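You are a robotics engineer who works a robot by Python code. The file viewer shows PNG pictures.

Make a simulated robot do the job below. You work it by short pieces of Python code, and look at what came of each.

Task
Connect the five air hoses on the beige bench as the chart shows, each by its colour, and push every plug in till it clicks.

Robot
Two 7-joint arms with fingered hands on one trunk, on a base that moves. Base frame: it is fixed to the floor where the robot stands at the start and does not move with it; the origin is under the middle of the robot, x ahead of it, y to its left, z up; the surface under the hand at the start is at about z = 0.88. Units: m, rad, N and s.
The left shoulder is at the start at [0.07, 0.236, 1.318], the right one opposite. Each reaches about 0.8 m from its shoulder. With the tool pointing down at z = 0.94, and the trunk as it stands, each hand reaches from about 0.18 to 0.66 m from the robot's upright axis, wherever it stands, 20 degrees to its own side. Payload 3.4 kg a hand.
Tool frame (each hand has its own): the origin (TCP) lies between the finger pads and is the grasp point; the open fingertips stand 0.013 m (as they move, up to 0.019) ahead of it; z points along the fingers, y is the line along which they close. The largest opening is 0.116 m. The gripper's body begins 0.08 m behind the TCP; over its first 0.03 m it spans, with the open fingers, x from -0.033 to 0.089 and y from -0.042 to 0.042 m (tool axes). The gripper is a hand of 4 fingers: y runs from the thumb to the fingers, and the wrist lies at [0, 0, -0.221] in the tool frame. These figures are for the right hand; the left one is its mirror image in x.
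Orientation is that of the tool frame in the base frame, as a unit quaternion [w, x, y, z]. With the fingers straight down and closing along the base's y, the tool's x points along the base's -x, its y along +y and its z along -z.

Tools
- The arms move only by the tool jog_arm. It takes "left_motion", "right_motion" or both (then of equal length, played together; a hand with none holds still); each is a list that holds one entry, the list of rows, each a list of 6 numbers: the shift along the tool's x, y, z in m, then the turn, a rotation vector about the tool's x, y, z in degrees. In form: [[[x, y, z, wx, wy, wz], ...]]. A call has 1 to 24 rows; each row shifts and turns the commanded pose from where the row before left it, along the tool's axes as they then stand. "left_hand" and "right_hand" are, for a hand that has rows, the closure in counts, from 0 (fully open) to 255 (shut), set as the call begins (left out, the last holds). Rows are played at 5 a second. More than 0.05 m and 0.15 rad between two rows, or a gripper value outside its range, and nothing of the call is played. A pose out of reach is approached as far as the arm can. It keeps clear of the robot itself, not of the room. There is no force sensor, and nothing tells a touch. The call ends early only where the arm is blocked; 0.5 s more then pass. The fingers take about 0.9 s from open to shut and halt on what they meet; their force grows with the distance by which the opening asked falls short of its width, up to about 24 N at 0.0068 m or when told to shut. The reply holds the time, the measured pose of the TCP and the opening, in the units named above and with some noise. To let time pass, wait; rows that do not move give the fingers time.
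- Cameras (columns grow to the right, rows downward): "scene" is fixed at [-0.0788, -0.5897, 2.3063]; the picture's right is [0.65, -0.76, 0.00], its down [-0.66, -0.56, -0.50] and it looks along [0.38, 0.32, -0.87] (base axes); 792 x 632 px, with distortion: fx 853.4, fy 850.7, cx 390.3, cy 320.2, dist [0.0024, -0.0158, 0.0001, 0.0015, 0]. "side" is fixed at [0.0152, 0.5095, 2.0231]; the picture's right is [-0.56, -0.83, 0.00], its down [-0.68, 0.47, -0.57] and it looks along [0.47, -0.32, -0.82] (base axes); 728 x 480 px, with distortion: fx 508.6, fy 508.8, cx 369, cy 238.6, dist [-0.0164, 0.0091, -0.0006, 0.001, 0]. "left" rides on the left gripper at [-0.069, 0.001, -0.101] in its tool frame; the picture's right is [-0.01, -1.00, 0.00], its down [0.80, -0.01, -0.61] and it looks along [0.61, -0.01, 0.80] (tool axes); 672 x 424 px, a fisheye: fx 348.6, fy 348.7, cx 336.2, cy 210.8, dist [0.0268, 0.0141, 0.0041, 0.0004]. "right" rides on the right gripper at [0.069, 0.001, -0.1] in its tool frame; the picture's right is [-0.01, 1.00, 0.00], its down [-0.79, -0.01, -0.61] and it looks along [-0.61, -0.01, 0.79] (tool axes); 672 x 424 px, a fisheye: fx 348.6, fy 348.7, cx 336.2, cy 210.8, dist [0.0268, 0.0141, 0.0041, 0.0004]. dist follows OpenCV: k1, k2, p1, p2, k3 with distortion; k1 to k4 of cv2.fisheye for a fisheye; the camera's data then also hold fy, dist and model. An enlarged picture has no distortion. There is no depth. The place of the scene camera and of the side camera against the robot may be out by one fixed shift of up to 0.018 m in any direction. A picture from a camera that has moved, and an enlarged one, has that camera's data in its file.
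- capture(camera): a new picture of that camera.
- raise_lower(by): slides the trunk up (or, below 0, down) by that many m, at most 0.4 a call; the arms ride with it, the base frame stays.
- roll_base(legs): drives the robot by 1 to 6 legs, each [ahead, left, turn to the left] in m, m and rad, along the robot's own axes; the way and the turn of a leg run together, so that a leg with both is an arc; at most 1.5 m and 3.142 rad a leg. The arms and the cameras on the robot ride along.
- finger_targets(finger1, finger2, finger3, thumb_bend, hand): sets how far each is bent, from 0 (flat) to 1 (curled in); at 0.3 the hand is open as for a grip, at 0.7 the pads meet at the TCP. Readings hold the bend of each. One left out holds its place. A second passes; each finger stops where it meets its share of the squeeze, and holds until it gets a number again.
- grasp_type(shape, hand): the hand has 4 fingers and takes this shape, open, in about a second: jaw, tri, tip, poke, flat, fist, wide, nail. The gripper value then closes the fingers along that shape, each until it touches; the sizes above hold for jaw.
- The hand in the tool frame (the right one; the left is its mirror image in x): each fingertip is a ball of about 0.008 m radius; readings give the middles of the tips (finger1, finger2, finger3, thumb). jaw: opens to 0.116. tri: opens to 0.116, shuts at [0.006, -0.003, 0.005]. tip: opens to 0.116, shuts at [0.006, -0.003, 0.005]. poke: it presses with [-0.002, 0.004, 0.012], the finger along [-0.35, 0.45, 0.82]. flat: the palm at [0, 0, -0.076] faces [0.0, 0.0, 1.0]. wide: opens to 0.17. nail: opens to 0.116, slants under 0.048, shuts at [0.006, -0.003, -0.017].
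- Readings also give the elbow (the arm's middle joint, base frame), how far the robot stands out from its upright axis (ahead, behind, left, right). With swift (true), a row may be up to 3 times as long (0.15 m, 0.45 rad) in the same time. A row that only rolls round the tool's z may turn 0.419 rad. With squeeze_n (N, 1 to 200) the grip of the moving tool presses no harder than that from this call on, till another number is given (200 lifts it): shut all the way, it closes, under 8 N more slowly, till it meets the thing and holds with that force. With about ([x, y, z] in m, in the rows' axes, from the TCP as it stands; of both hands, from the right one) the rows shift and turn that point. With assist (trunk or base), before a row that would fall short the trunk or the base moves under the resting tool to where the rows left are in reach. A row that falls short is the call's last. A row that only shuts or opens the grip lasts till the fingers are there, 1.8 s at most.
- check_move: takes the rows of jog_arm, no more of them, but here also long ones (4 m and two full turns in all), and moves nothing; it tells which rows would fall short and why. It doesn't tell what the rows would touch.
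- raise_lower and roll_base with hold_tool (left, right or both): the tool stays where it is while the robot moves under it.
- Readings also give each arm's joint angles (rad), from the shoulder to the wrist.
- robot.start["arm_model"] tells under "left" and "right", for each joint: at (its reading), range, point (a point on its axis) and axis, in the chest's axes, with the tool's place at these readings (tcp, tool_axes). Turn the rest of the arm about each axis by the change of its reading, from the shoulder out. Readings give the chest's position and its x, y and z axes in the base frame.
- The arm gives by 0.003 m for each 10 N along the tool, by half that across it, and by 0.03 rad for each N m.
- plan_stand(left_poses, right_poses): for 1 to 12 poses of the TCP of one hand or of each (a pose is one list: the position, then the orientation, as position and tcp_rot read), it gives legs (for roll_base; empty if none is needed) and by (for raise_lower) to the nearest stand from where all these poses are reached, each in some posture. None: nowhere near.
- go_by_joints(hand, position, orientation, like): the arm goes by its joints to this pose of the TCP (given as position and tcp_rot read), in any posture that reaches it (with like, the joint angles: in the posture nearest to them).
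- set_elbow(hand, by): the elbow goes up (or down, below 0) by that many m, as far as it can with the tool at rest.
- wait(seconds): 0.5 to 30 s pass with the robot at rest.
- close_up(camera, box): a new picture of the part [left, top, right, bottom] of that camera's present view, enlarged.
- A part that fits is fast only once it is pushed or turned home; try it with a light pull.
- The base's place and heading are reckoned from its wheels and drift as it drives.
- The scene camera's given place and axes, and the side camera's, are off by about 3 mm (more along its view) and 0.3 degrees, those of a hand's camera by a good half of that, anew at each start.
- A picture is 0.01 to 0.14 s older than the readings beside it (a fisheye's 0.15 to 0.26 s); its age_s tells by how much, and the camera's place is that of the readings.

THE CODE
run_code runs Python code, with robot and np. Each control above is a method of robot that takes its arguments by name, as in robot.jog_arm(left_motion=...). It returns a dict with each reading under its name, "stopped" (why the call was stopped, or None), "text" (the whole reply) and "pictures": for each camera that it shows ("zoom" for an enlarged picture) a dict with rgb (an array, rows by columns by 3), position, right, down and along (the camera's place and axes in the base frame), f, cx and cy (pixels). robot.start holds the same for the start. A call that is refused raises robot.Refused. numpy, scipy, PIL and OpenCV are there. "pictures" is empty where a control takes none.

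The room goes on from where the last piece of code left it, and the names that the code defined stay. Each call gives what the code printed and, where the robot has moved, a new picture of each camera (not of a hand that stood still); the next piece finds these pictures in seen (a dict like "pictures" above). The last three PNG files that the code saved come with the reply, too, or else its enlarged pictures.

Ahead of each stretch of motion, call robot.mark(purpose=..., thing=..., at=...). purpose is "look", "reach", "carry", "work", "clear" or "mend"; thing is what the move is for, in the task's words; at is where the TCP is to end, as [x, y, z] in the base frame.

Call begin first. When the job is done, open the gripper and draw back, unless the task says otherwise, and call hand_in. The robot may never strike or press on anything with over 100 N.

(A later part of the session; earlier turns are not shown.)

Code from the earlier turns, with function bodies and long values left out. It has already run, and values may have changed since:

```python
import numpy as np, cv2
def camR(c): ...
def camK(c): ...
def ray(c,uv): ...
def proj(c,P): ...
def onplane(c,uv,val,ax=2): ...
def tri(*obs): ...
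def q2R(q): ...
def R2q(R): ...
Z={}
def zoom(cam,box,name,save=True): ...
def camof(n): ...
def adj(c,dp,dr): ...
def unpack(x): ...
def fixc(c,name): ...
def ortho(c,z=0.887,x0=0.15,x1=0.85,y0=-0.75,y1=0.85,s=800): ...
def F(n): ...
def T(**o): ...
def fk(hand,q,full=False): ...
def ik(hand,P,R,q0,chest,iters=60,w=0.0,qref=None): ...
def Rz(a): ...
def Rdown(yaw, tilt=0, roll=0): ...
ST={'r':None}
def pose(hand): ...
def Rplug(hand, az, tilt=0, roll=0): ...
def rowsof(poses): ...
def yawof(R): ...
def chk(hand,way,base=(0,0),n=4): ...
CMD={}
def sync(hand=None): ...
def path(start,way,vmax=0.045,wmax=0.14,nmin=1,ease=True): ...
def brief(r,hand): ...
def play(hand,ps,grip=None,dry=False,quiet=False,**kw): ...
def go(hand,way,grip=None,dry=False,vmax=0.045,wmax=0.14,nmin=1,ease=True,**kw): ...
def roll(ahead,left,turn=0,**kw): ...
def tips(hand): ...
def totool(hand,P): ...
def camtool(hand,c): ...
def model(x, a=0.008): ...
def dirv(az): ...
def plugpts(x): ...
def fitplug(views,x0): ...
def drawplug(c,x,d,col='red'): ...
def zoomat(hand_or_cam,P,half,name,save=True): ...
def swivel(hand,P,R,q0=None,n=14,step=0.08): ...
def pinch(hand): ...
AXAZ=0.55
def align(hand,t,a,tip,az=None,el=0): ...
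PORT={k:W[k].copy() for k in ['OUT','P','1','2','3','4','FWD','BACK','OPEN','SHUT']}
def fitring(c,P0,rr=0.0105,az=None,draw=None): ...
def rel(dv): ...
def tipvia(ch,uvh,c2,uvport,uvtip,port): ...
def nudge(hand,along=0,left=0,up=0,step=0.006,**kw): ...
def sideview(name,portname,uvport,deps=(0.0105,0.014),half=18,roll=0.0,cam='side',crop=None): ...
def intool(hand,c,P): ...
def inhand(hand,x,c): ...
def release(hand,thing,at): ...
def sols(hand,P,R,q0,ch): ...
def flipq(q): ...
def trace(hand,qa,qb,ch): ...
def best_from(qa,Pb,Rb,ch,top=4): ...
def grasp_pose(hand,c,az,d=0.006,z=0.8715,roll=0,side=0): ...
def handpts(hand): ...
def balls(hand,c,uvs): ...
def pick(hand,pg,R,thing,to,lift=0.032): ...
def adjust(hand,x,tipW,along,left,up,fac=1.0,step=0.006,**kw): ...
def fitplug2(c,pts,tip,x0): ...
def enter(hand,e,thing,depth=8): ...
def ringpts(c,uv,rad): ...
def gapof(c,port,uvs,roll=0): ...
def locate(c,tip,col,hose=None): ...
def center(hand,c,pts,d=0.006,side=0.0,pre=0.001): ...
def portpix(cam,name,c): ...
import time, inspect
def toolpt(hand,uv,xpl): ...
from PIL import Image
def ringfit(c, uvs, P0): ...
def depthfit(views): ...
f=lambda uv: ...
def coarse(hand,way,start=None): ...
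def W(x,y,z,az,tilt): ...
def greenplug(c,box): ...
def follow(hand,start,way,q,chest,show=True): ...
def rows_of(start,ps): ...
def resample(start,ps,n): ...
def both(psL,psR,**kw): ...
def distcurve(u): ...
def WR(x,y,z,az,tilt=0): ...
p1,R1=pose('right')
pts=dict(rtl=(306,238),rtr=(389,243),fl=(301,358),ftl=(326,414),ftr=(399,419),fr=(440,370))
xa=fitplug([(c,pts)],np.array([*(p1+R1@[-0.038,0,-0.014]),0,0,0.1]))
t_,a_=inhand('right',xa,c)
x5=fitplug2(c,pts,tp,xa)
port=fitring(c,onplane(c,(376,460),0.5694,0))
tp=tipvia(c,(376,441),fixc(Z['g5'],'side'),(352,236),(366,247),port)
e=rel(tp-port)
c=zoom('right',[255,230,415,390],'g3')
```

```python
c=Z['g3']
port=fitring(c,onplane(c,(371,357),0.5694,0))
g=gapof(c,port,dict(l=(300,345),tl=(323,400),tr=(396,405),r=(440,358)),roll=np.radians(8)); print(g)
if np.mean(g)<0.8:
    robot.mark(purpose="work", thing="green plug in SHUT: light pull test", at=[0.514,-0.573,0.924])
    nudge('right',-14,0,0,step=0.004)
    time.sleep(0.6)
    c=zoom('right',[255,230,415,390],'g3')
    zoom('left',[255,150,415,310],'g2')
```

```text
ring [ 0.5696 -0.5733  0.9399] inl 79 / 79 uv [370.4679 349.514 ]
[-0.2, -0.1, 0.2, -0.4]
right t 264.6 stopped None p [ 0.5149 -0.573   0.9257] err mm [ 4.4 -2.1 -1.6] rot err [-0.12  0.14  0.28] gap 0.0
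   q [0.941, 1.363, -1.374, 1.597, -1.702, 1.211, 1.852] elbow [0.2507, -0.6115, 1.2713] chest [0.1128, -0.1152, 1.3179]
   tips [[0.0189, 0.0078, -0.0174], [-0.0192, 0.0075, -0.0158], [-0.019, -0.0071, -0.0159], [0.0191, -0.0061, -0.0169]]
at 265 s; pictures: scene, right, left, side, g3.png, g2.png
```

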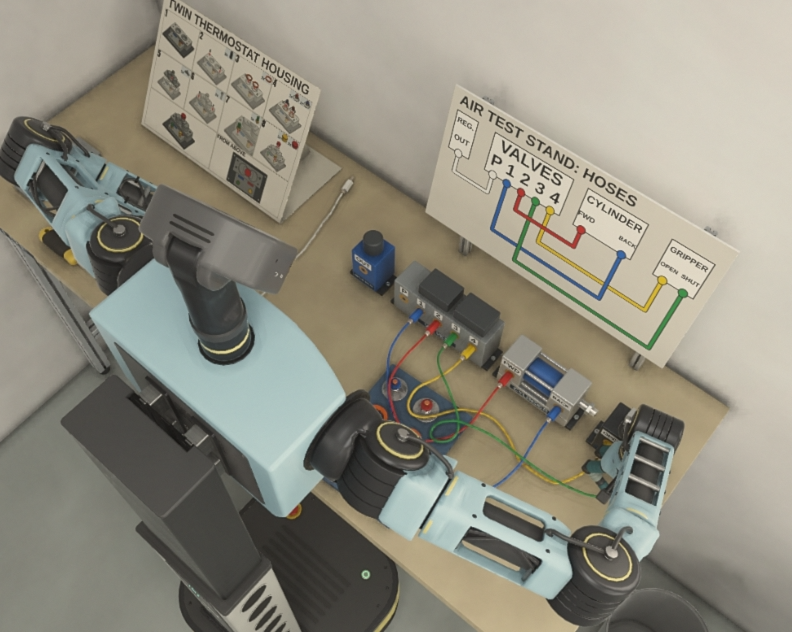

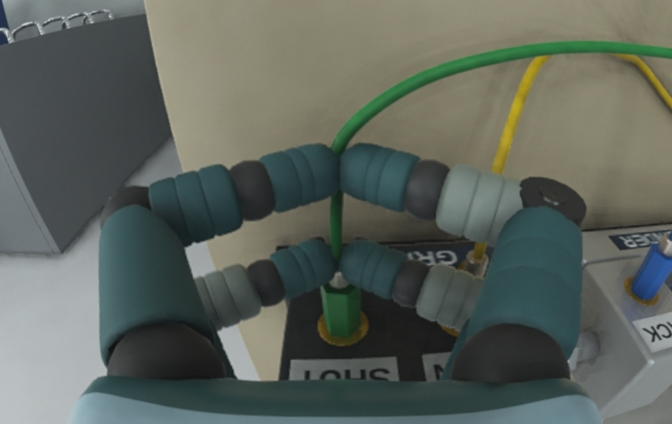

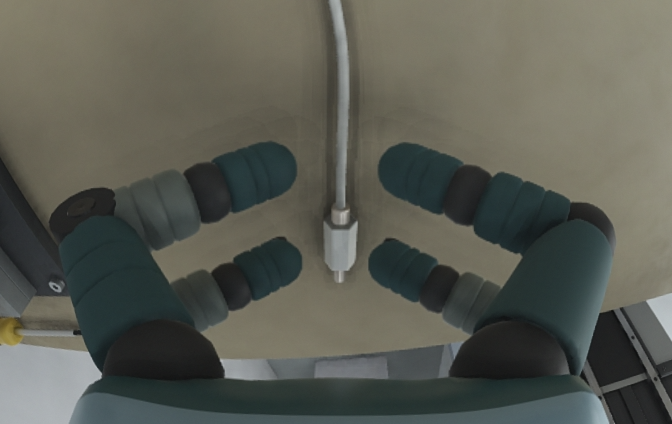

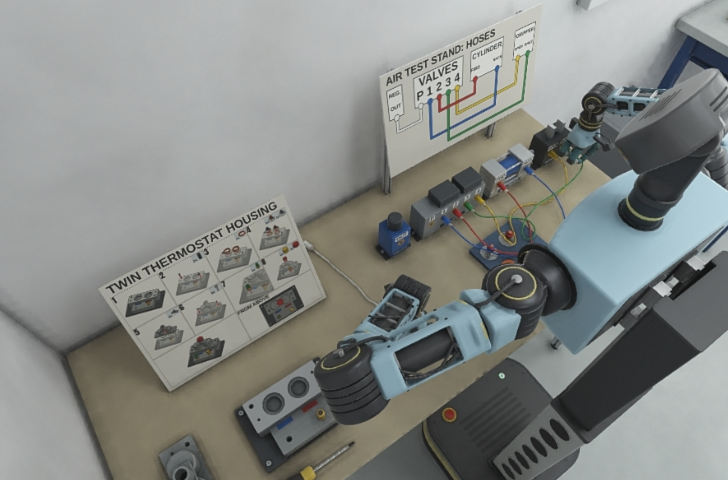

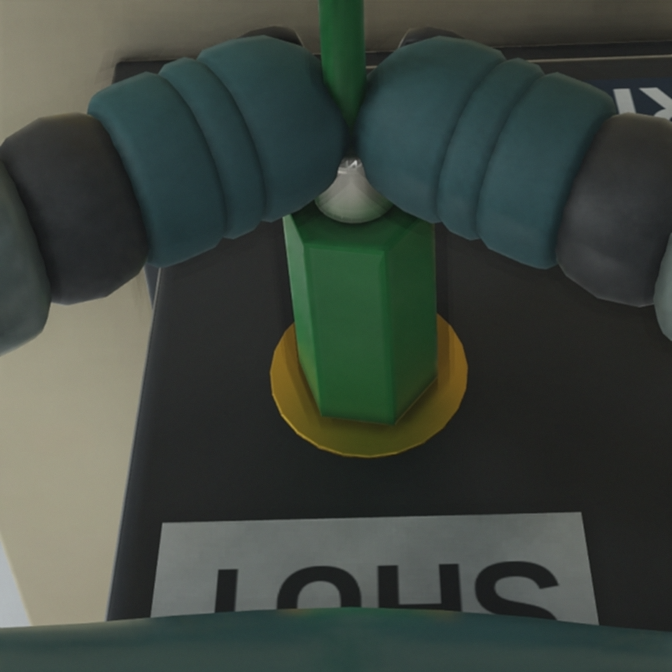

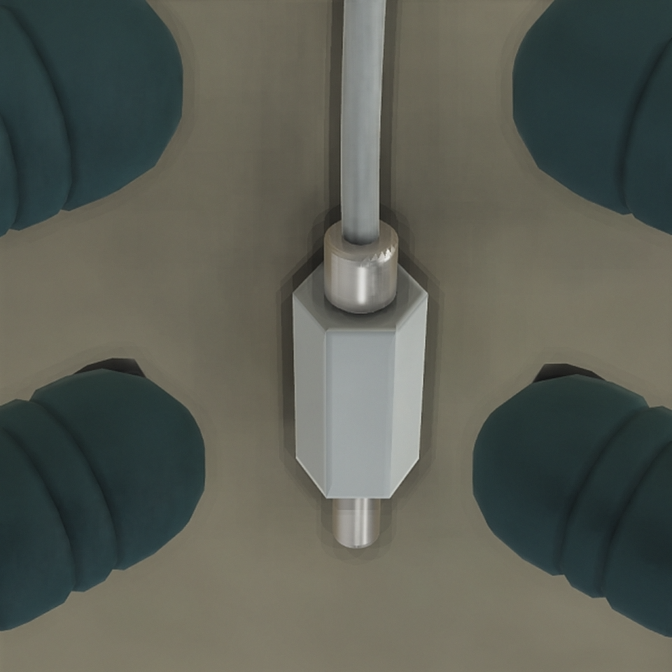

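```python
release('right','green hose at SHUT',[0.42,-0.62,1.10])
p0,R0=CMD['right']
go('right',[(p0+[0,0,0.03],R0),(p0+[-0.004,-0.002,0.06],R0)])
go('right',[(np.array([0.47,-0.60,1.06]),Rplug('right',8)),(np.array([0.43,-0.62,1.10]),Rplug('right',12))],grip=0)
time.sleep(0.6)
zoom('left',[255,150,415,310],'g2'); zoomat('scene',PORT['SHUT']+[-0.012,0.02,0],35,'g4')
```

```text
gap 0.0228
right t 266.7 stopped None p [ 0.51   -0.575   0.9827] err mm [ 3.5 -2.1 -4.6] rot err [-0.13  0.14  0.16] gap 0.0231
   q [1.005, 1.459, -1.302, 1.709, -1.66, 1.344, 1.859] elbow [0.2309, -0.6218, 1.2936] chest [0.1115, -0.116, 1.3177]
right t 268.2 stopped None p [ 0.4339 -0.6216  1.0978] err mm [ 3.9 -1.6 -2.2] rot err [0.1  0.13 0.17] gap 0.1157
   q [1.161, 1.885, -1.243, 1.957, -1.478, 1.466, 1.447] elbow [0.1288, -0.621, 1.3475] chest [0.1118, -0.1156, 1.3175]
at 268 s; pictures: scene, right, side, g2.png, g4.png
```

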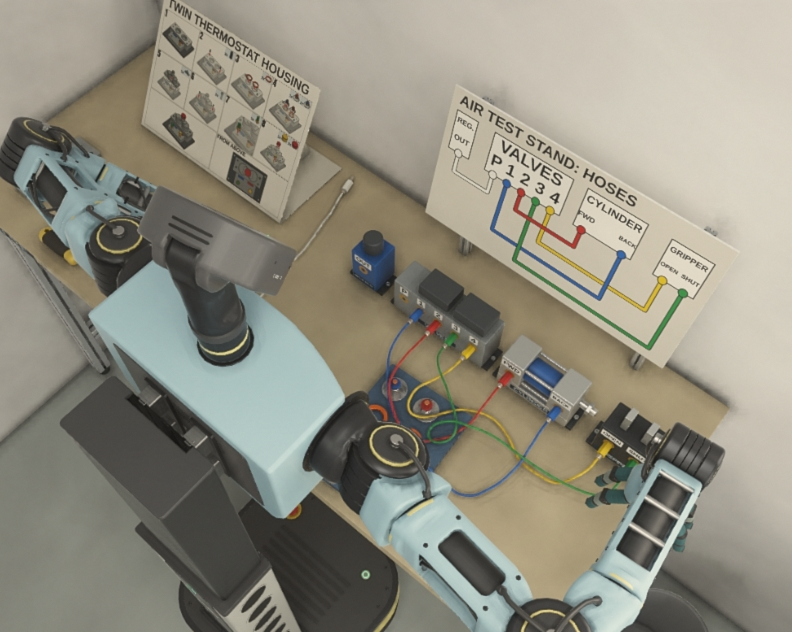

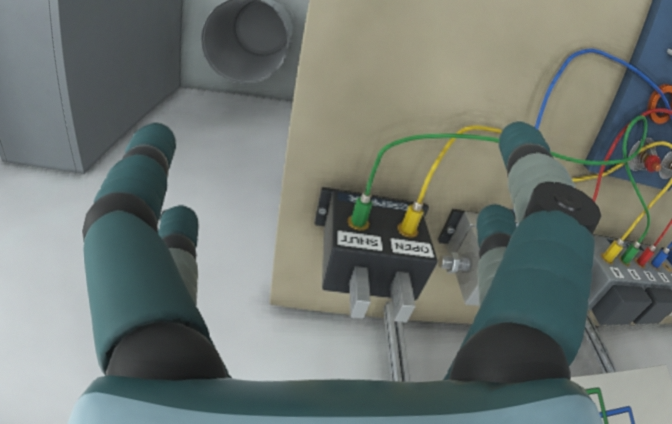

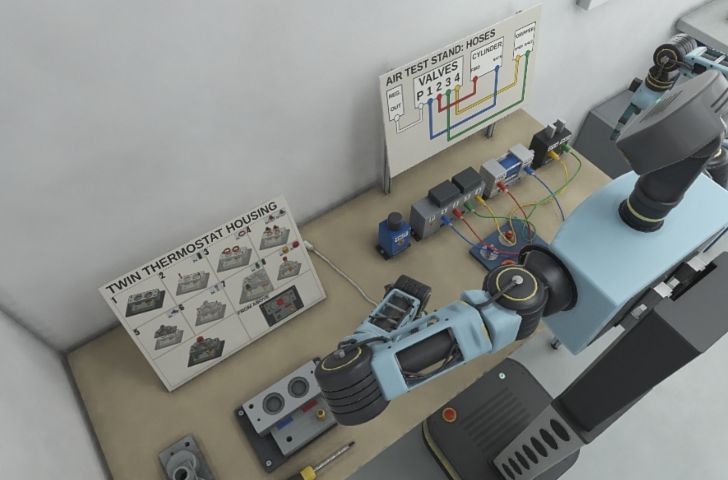

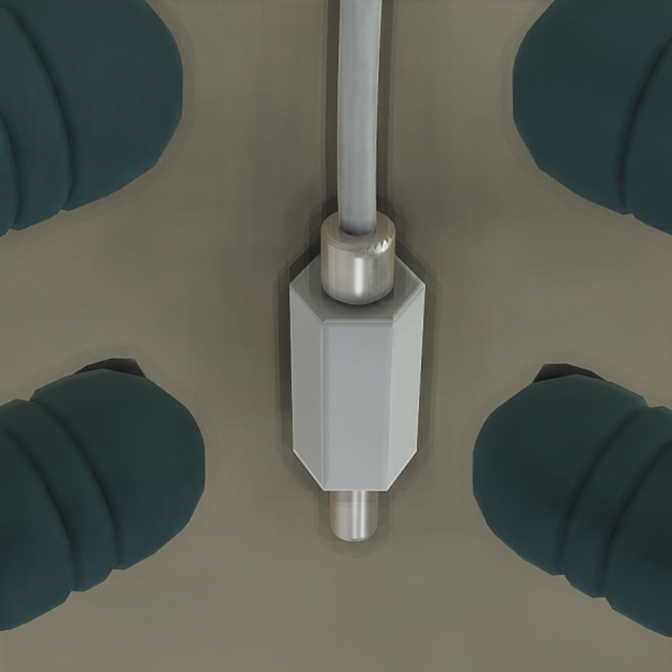

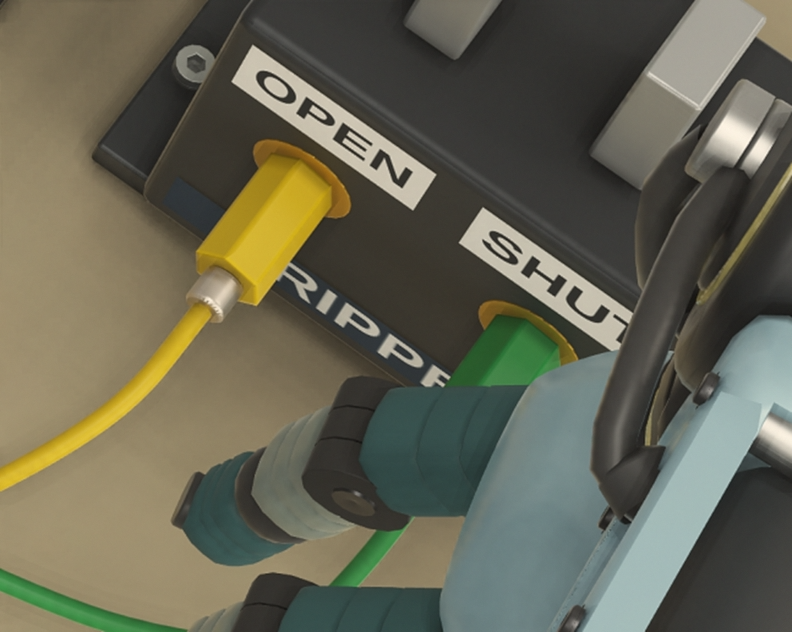

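```python
pts=dict(rl=(290,286),rr=(425,285),rtl=(324,321),rtr=(392,321),fl=(293,452),ftl=(324,490),ftr=(387,490),fr=(417,452))
pg,R=center('left',Z['g2'],pts,d=0.006,side=0); print(pg, CMD['left'][0], pose('left')[0])
assert 0.868<pg[2]<0.877
robot.mark(purpose="reach", thing="near white plug", at=list(map(float,pg)))
c=pick('left',pg+[0,0,-0.0008],R,'white plug to P',[0.505,-0.073,0.925])
```

```text
plug [0.3124 0.1746 0.8857] ypr [172.0771  -1.0435  -0.1913] res 1.3
size [ 0.0424 -0.0018  0.0216] plane [ 0.0421 -0.0018  0.0213]
shift [ 0.0042 -0.0021  0.036 ]
[0.3454 0.1709 0.8715] [0.3499 0.1723 0.9075] [0.3521 0.1717 0.9066]
left t 269.5 stopped None p [0.3484 0.1681 0.8718] err mm [ 3.  -2.8  1.1] rot err [ 0.12  0.11 -0.13] gap 0.0228
   q [1.34, 1.398, -2.292, 2.332, 0.782, -0.977, 2.63] elbow [0.2438, 0.3886, 1.2802] chest [0.1114, -0.1156, 1.3152]
shut [[-0.019, 0.0097, -0.0171], [0.0195, 0.0089, -0.0173], [0.0189, -0.0084, -0.0172], [-0.0183, -0.008, -0.0174]]
left t 271.9 stopped None p [0.3484 0.1703 0.9022] err mm [ 3.  -0.6 -0.5] rot err [ 0.01  0.11 -0.13] gap 0.0
   q [1.293, 1.501, -2.154, 2.419, 0.845, -1.065, 2.55] elbow [0.2179, 0.3931, 1.2893] chest [0.1114, -0.1154, 1.3157]
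[[-0.0189, 0.0081, -0.0153], [0.0186, 0.0073, -0.0153], [0.0197, -0.0065, -0.016], [-0.0194, -0.0059, -0.0164]]
at 272 s; pictures: scene, left, side, g3.png
```

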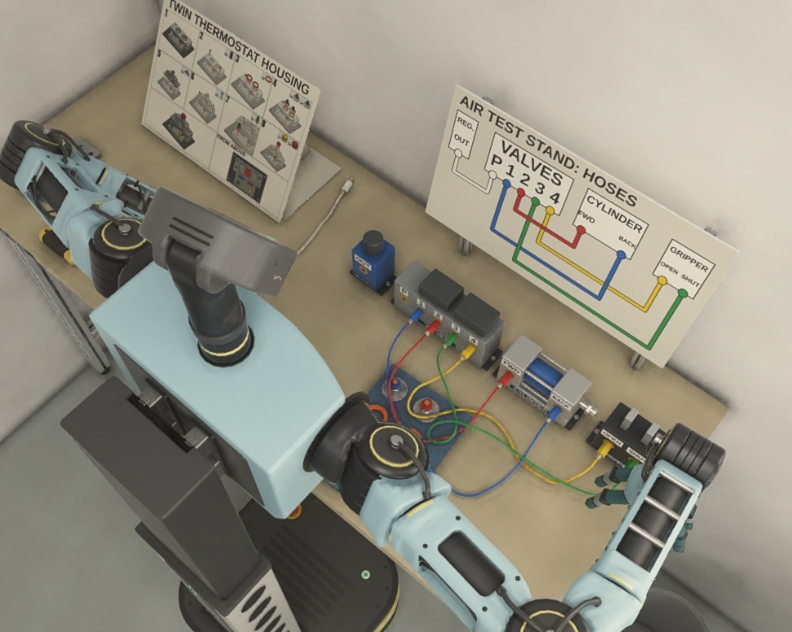

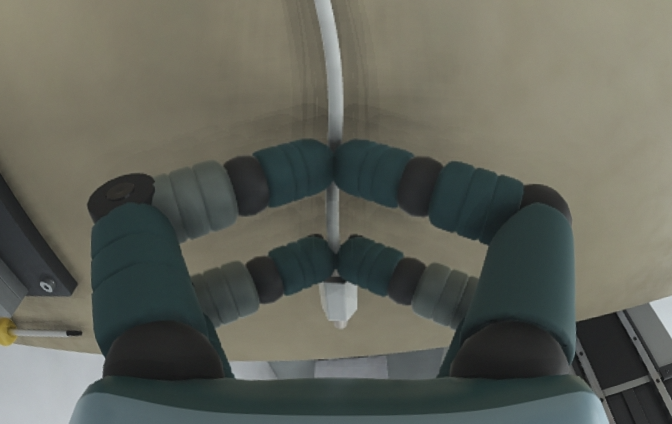

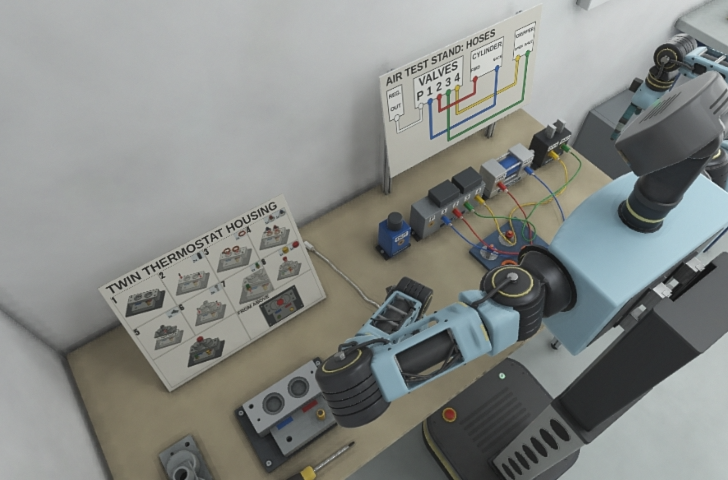

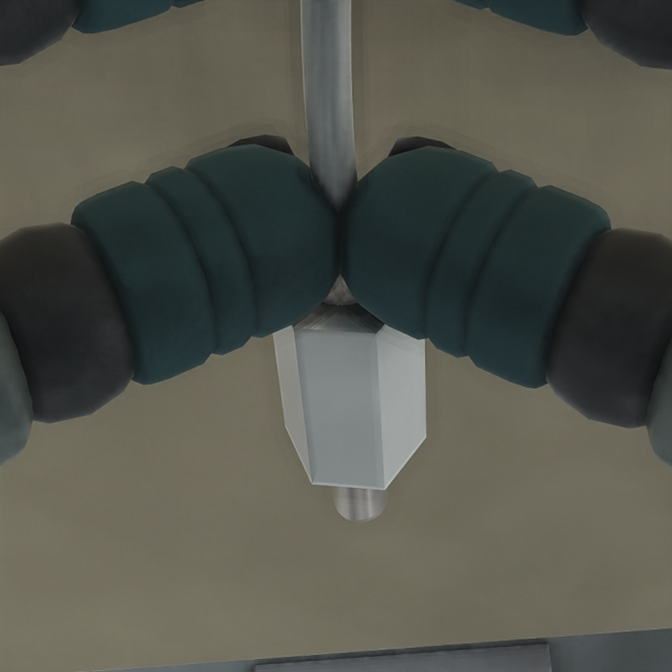

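```python
c=Z['g3']; p1,R1=pose('left')
pts=dict(rtl=(294,329),rtr=(377,333),fl=(286,426),ftl=(312,484),ftr=(385,489),fr=(426,436))
x4=fitplug([(c,pts)],np.array([*(p1+R1@[0.038,0,-0.014]),np.radians(172),0,0.]))
t_,a_=inhand('left',x4,c); print(t_,a_,proj(c,p1+R1@t_))
a2=a_.copy(); a2[2]*=0.8; a2/=np.linalg.norm(a2)
ppP,RRP=align('left',t_,a2,PORT['P']+[-0.001,0.001,0.001]-0.013*dirv(AXAZ)); print(ppP)
wP1=[W(0.41,0.185,0.96,155,0),W(0.455,0.20,1.08,100,0),W(0.47,0.19,1.205,35,4),W(0.485,0.05,1.175,8,6)]
wP2=[W(0.487,-0.06,1.06,0,5),(ppP+[-0.003,0,0.05],RRP),(ppP,RRP)]
print(coarse('left',wP1+wP2))
follow('left',CMD['left'],wP1+wP2,np.array(ST['r']['left_joint angles']),np.array(ST['r']['chest position']))
print(len(path(CMD['left'],wP1+wP2)))
```

```text
plug [0.3108 0.1732 0.9145] ypr [175.1803   3.7132   6.5871] res 0.6
[ 0.065  -0.0025 -0.0105] [ 0.996  -0.0599  0.0668] [346.3684 504.1171]
[ 0.4871 -0.0715  0.9255]
every row is in reach
   [0.41  0.185 0.96 ] [ 1.47  1.51 -2.    2.35  1.17 -1.21  2.05] 0.0 [0.22 0.39 1.3 ]
   [0.455 0.2   1.08 ] [ 1.72  1.52 -1.78  2.3   1.54 -1.52  0.95] 0.0 [0.22 0.39 1.32]
   [0.47  0.19  1.205] [ 1.94  1.4  -1.57  2.23  1.78 -1.81 -0.11] 0.0 [0.25 0.38 1.34]
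   [0.485 0.05  1.175] [ 1.86  0.96 -1.59  2.24  1.73 -1.62 -0.16] 0.0 [0.35 0.33 1.37]
   [ 0.487 -0.06   1.06 ] [ 1.64  0.54 -1.76  2.07  1.47 -1.41 -0.03] 0.0 [0.43 0.24 1.33]
   [ 0.484 -0.071  0.976] [ 1.49  0.46 -1.88  1.95  1.32 -1.28 -0.07] 0.0 [0.43 0.22 1.29]
   [ 0.487 -0.071  0.926] [ 1.41  0.42 -1.94  1.86  1.23 -1.2  -0.08] 0.0002 [0.43 0.21 1.26]
30
at 272 s; pictures: scene, side
```

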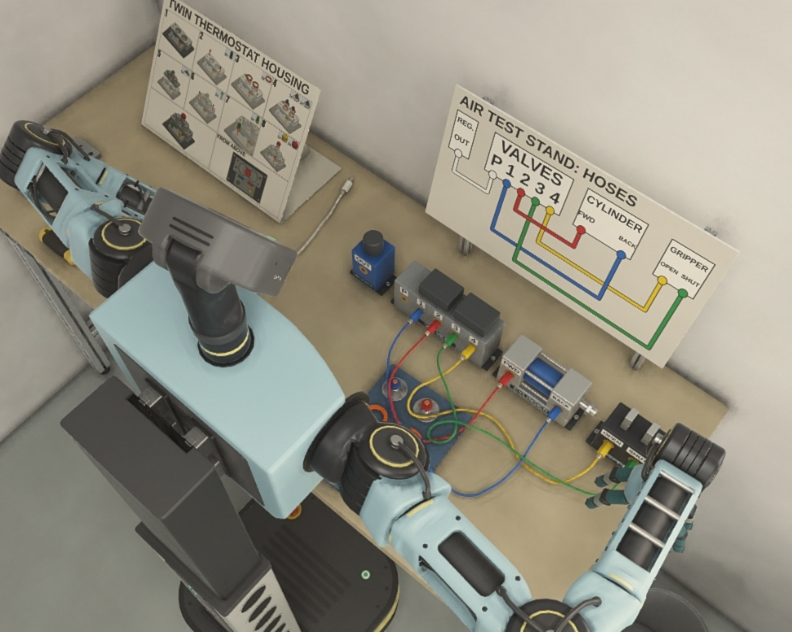

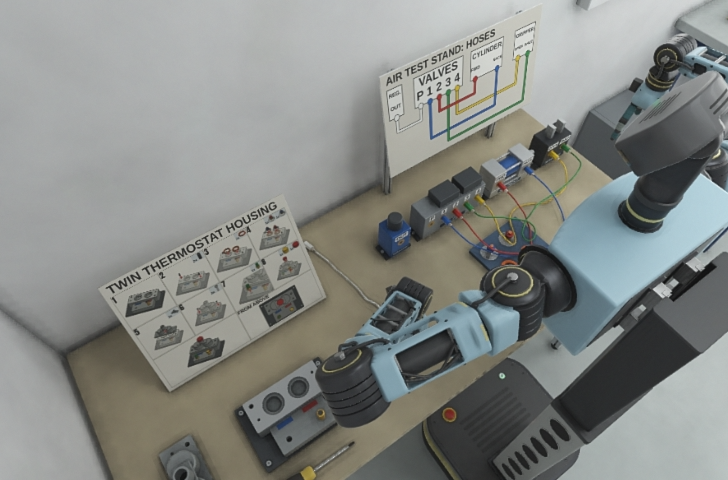

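```python
wP1=[W(0.41,0.185,0.96,155,0),W(0.455,0.20,1.08,100,0),W(0.47,0.185,1.22,32,5)]
s=go('left',wP1,dry=True)
if 'every' in s:
    go('left',wP1)
    time.sleep(0.4)
    zoomat('scene',np.array([0.55,0.18,0.95]),90,'g4'); zoomat('side',np.array([0.55,0.18,0.95]),70,'g5')
```

```text
19 rows: every row is in reach
left t 276.3 stopped None p [0.4738 0.1839 1.2193] err mm [ 3.8 -1.1 -0.7] rot err [ 0.11  0.03 -0.06] gap 0.0
   q [1.888, 1.377, -1.461, 2.231, 1.798, -1.85, -0.134] elbow [0.256, 0.3856, 1.3467] chest [0.1118, -0.1154, 1.317]
at 277 s; pictures: scene, left, side, g4.png, g5.png
```

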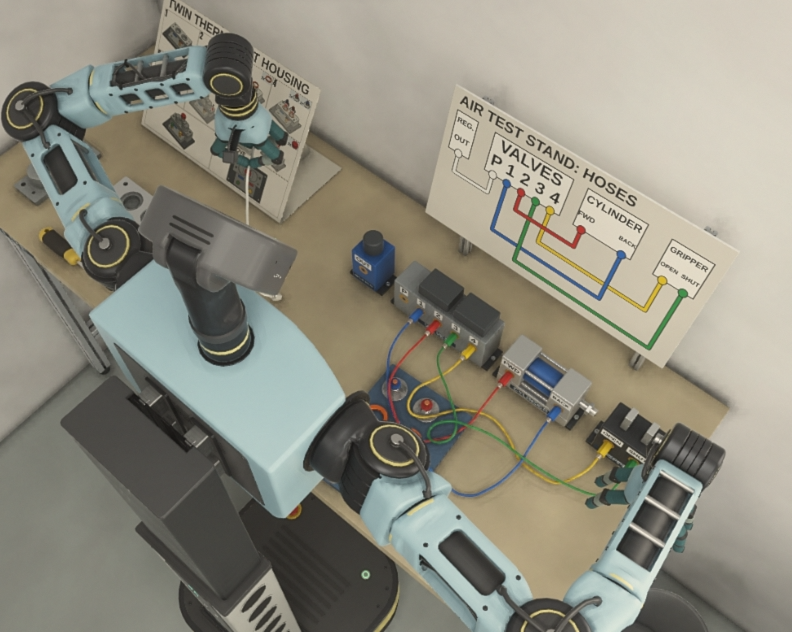

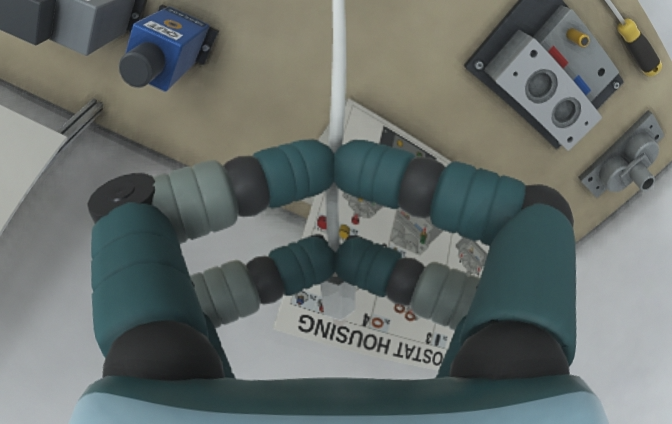

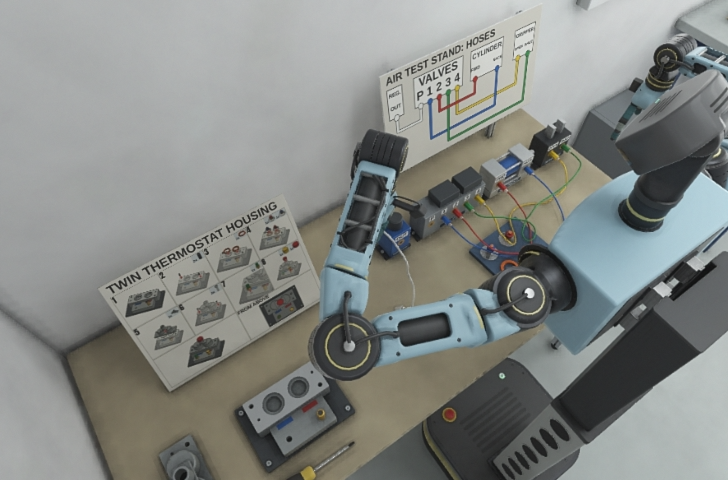

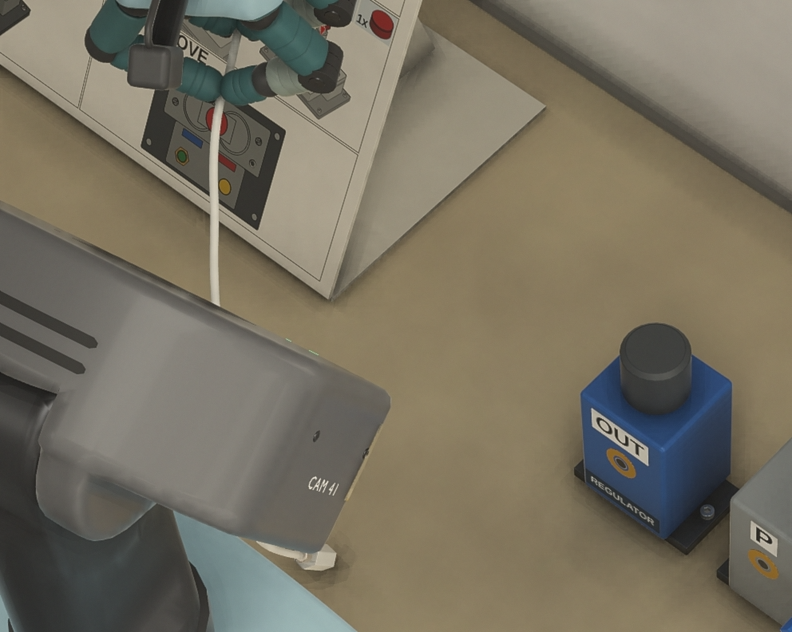

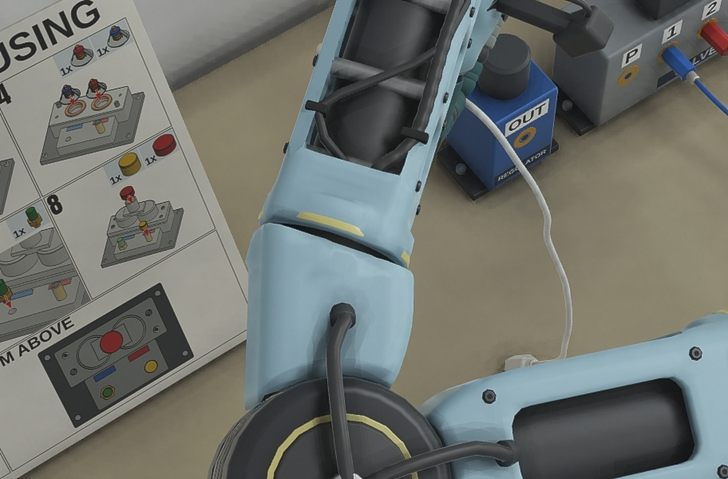

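```python
cc=fixc(Z['g4'],'scene'); cs=fixc(Z['g5'],'side')
print(tri((cc,(318,559)),(cs,(521,363))))
A=Image.fromarray(Z['g4']['rgb'][500:620,230:370]).resize((700,600),Image.BICUBIC); B=Image.fromarray(Z['g5']['rgb'][300:420,470:610]).resize((700,600),Image.BICUBIC)
M=Image.new('RGB',(1400,600)); M.paste(A,(0,0)); M.paste(B,(700,0)); M.save('g6.png')
zoomat('scene',np.array([0.43,0.12,0.9]),30,'g4'); zoomat('side',np.array([0.43,0.12,0.9]),30,'g5')
```

```text
(array([0.4271, 0.1291, 0.9017]), [0.0007, 0.0007])
at 277 s; pictures: g6.png, g4.png, g5.png
```

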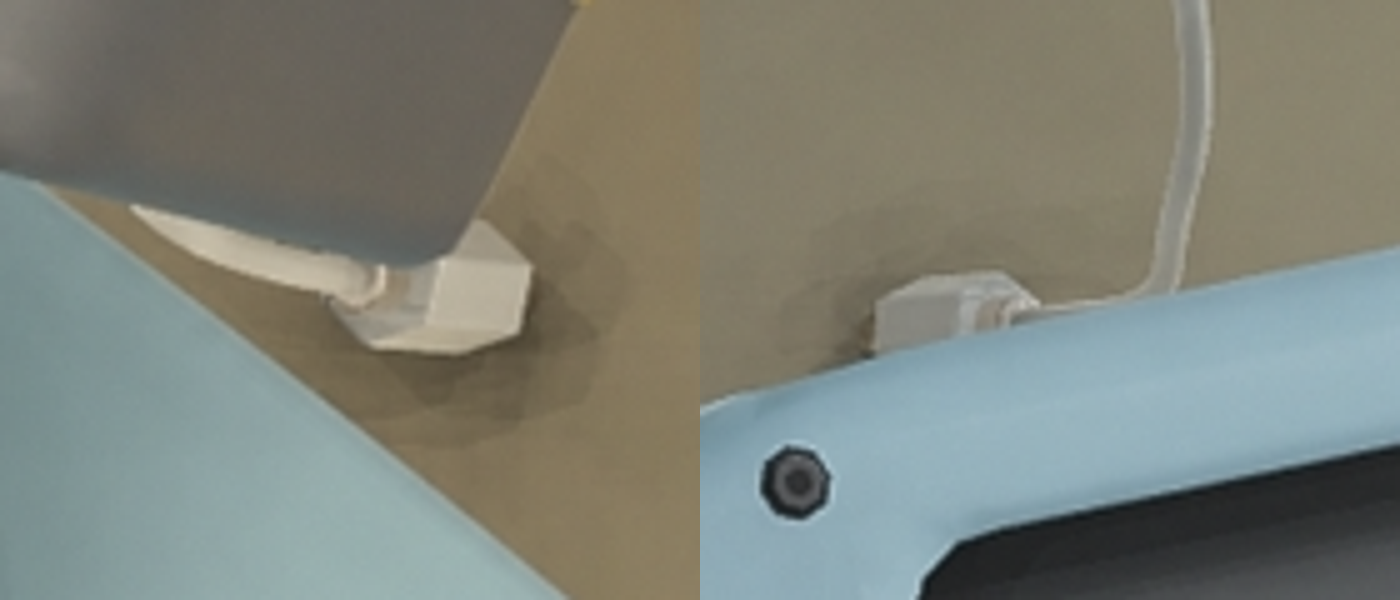

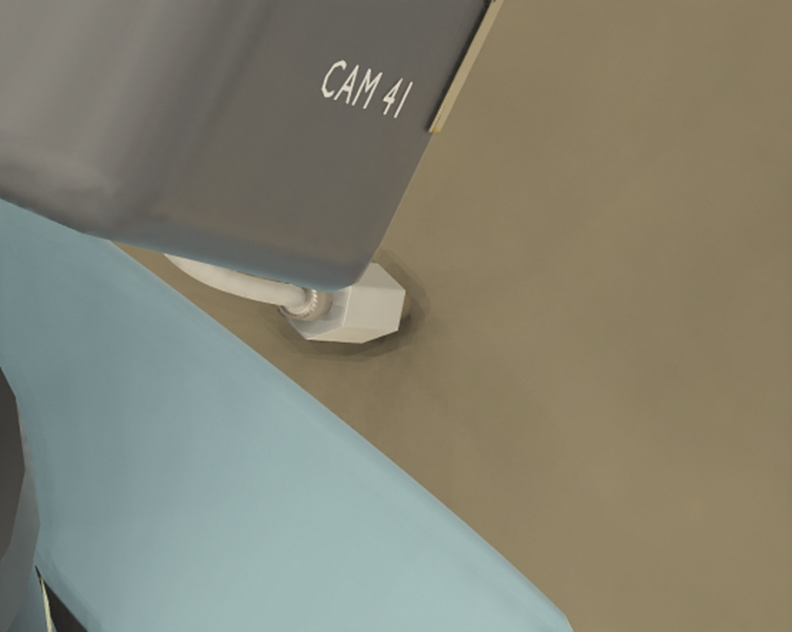

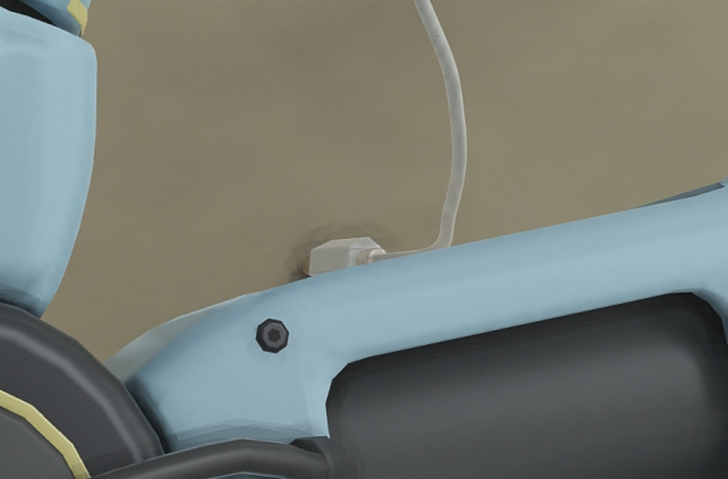

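```python
wP2=[W(0.485,0.07,1.165,10,6),W(0.487,-0.05,1.05,0,5),(ppP+[-0.003,0,0.05],RRP),(ppP,RRP)]
s=go('left',wP2,dry=True)
if 'every' in s:
    go('left',wP2,vmax=0.04)
    time.sleep(0.8)
    c=zoom('left',[255,230,415,390],'g3'); zoomat('scene',PORT['P']-[0.012,0,0],28,'g4'); zoomat('side',PORT['P']-[0.012,0,0],18,'g5')
```

```text
11 rows: every row is in reach
left t 280.4 stopped None p [ 0.4905 -0.0727  0.9238] err mm [ 3.4 -1.2 -1.7] rot err [-0.    0.31 -0.21] gap 0.0
   q [1.339, 0.436, -1.88, 1.854, 1.185, -1.244, -0.101] elbow [0.4303, 0.209, 1.2487] chest [0.1129, -0.1165, 1.3176]
at 280 s; pictures: scene, left, side, g3.png, g4.png, g5.png
```

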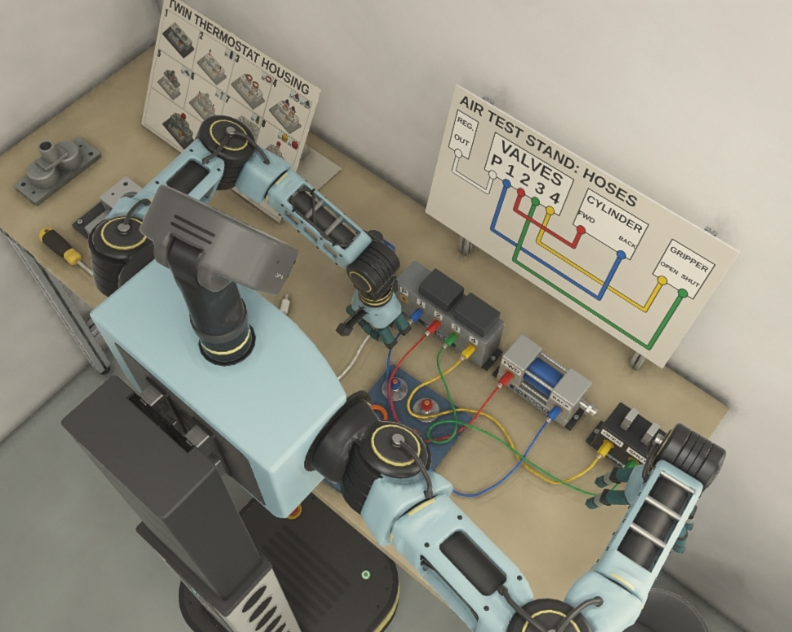

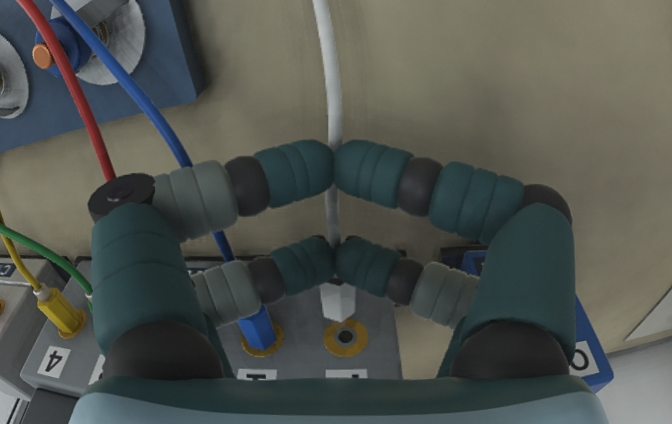

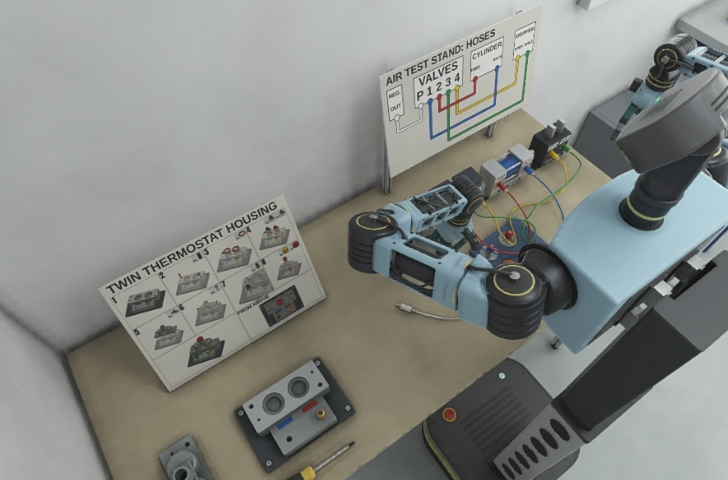

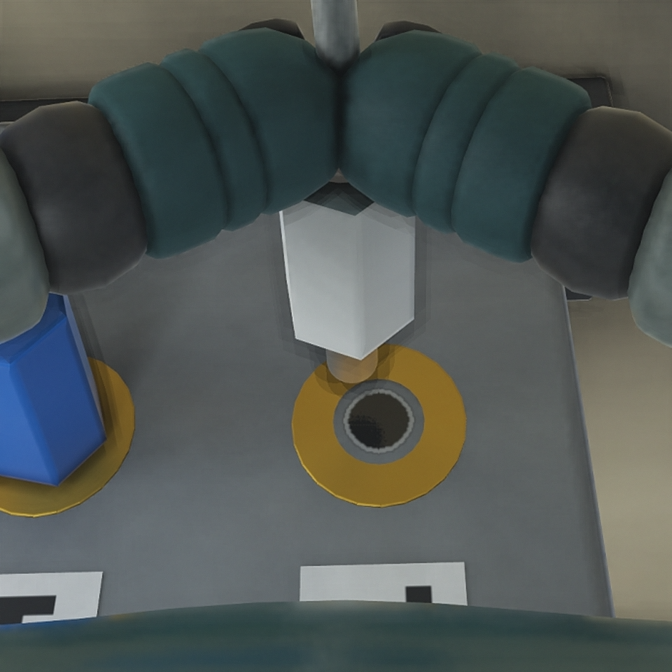

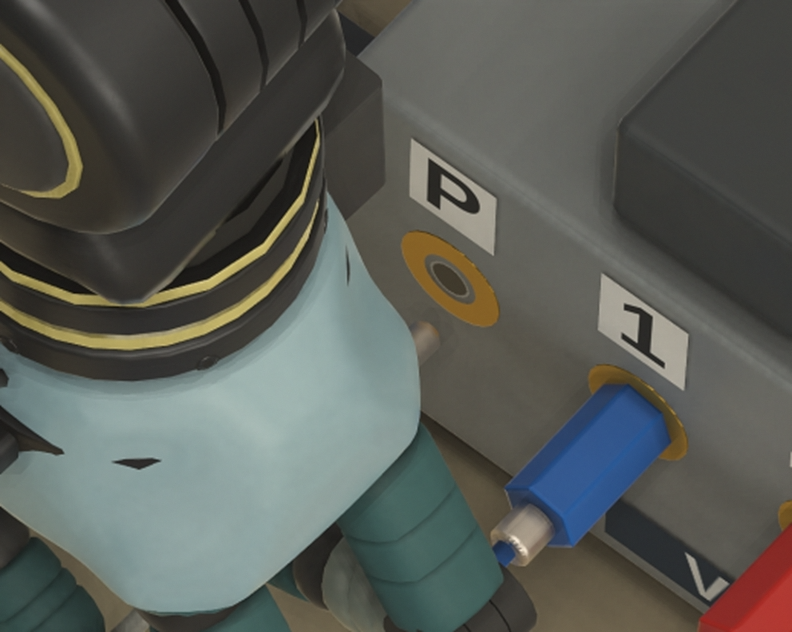

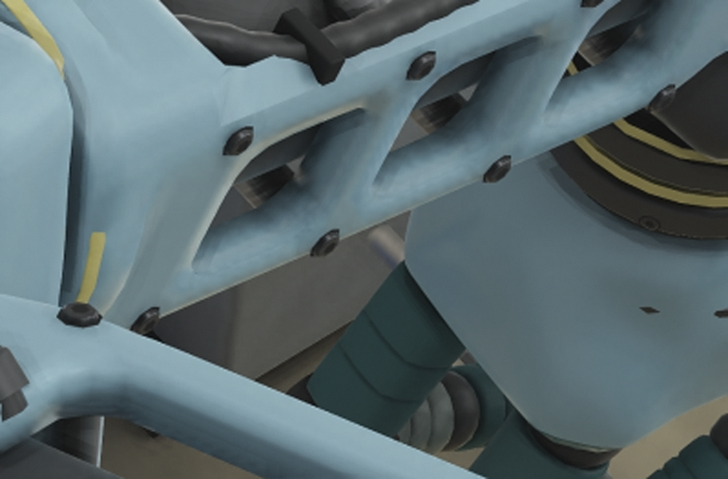

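```python
c=Z['g3']; p1,R1=pose('left')
port=fitring(c,onplane(c,(379,422),0.5655,0)); print('port',port)
pts=dict(rtr=(355,215),ftl=(295,338),ftr=(361,360),fr=(414,318))
xa=fitplug([(c,pts)],np.array([*(p1+R1@[0.038,0,-0.014]),0,0,0.4])); t_,a_=inhand('left',xa,c); print(t_,a_, 'tip px',proj(c,p1+R1@t_), 'e',rel(p1+R1@t_-port))
tp=tipvia(c,(352,360),fixc(Z['g4'],'scene'),(450,278),(428,334),port)
x5=fitplug2(c,pts,tp,xa); print(inhand('left',x5,c))
e=rel(tp-port)
```

```text
ring [ 0.5633 -0.0732  0.9386] inl 105 / 113 uv [378.0811 420.6002]
port [ 0.5633 -0.0732  0.9386]
plug [ 0.5264 -0.0755  0.938 ] ypr [-0.9246  2.4264 20.5793] res 0.3
[ 0.0641 -0.0011 -0.011 ] [ 0.9952 -0.0378  0.0902] tip px [359.7716 372.8311] e [-9.4 -1.8 -0.8]
tip-port (along,left,up) mm [-9.3 -2.9 -2.7] [0.0002, 0.0002]
plug [ 0.5272 -0.0755  0.9374] ypr [-0.9603  2.328  20.5234] res 1.2
(array([ 0.0649, -0.0011, -0.0104]), array([ 0.9954, -0.0372,  0.0885]))
at 280 s; pictures: none, as the robot has not moved
```

```python
x5b=x5.copy(); x5b[3]=np.radians(-1.4); x5b[4]=np.radians(3.2)
adjust('left',x5b,tp,-e[0]-3.0,-e[1],-e[2],fac=0.85)
time.sleep(0.7)
c=zoom('left',[255,230,415,390],'g3'); zoomat('scene',PORT['P']-[0.006,0,0],18,'g4')
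```

```text
left t 281.4 stopped None p [ 0.4961 -0.0723  0.9238] err mm [ 2.2 -2.  -1.4] rot err [ 0.19 -0.07 -0.02] gap 0.0
   q [1.34, 0.438, -1.888, 1.871, 1.124, -1.248, -0.037] elbow [0.431, 0.2133, 1.2511] chest [0.113, -0.1165, 1.3176]
at 281 s; pictures: scene, left, side, g3.png, g4.png
```

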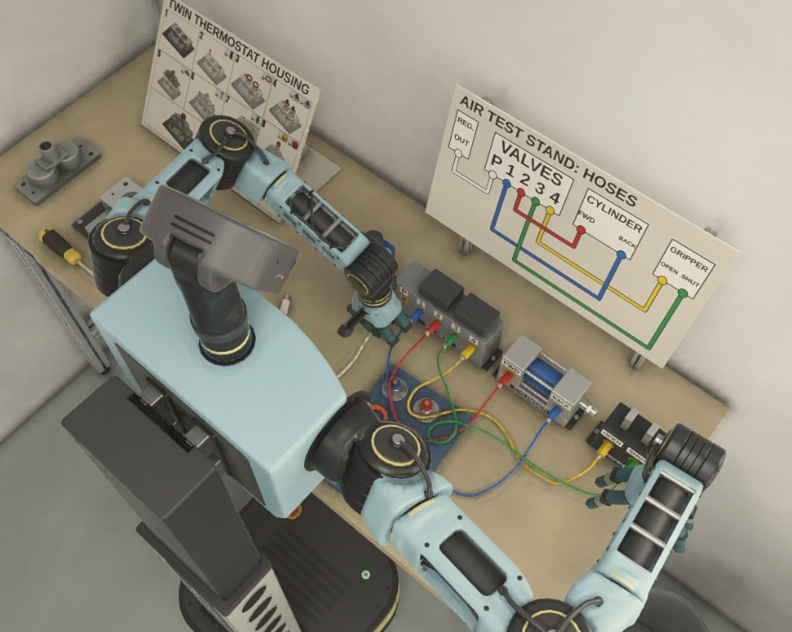

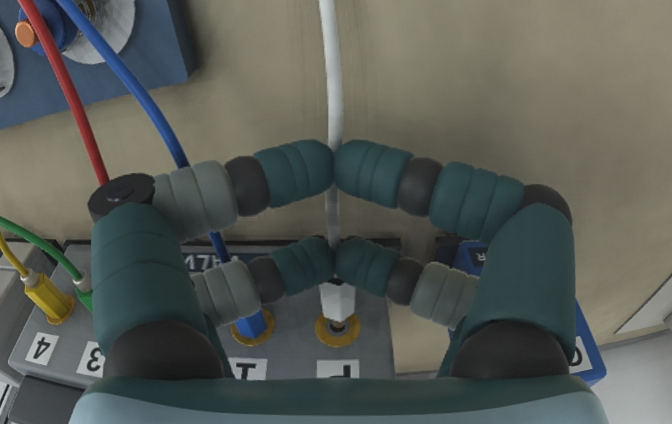

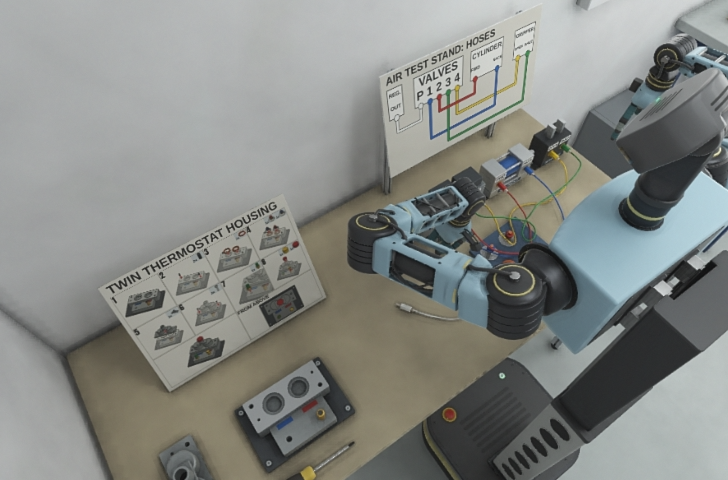

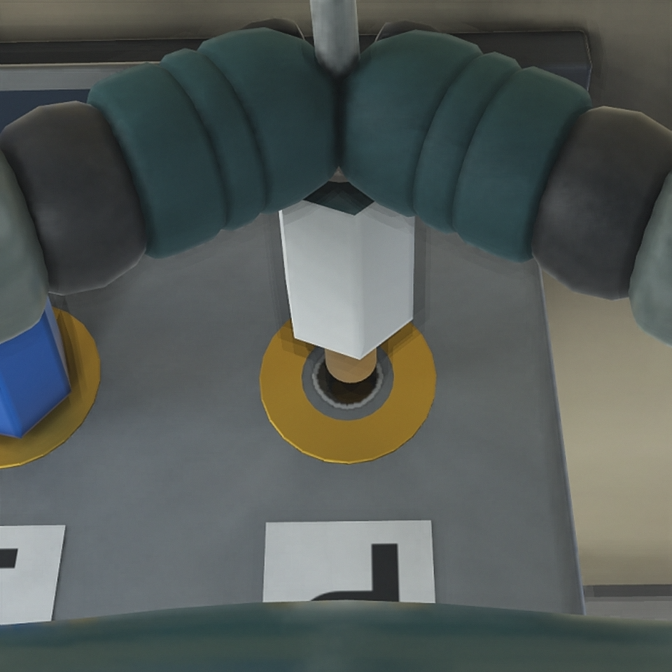

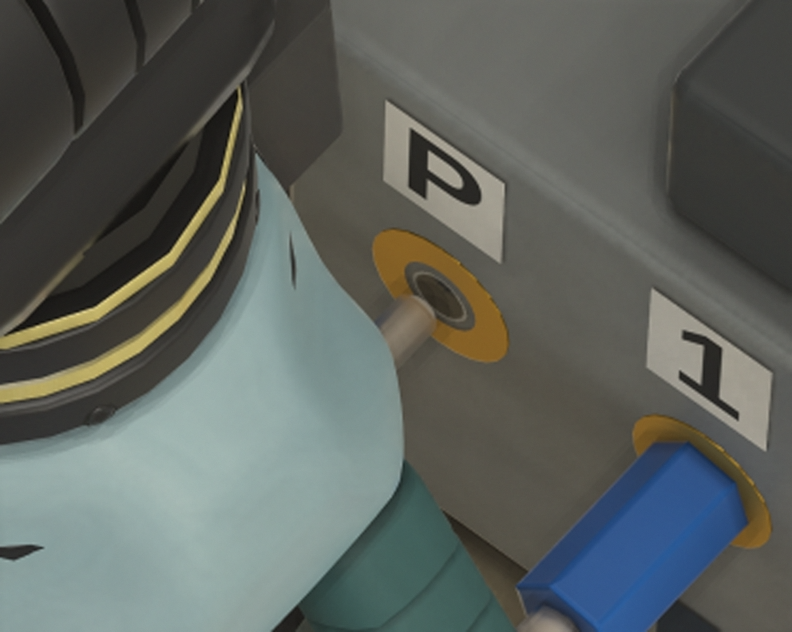

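```python
c=Z['g3']
port=fitring(c,onplane(c,(348,378),0.5633,0))
tp=tipvia(c,(351,360),fixc(Z['g4'],'scene'),(440,296),(420,311),port)
e=rel(tp-port); print('e',e)
if abs(e[1])<1.6 and abs(e[2])<1.6:
    enter('left',e*[1,1,0.8],'push white plug into P')
    time.sleep(0.5)
    c=zoom('left',[255,230,415,390],'g3')
```

```text
ring [ 0.5634 -0.0722  0.9405] inl 89 / 89 uv [347.1289 376.5267]
tip-port (along,left,up) mm [-3.   0.6 -0.5] [0.0001, 0.0001]
e [-3.   0.6 -0.5]
left t 283.1 stopped None p [ 0.5055 -0.0714  0.9245] err mm [ 0.6 -0.6 -1.1] rot err [ 0.19 -0.07 -0.02] gap 0.0
   q [1.342, 0.431, -1.878, 1.833, 1.143, -1.243, -0.072] elbow [0.4322, 0.2117, 1.2521] chest [0.1124, -0.1165, 1.3176]
at 283 s; pictures: scene, left, side, g3.png
```

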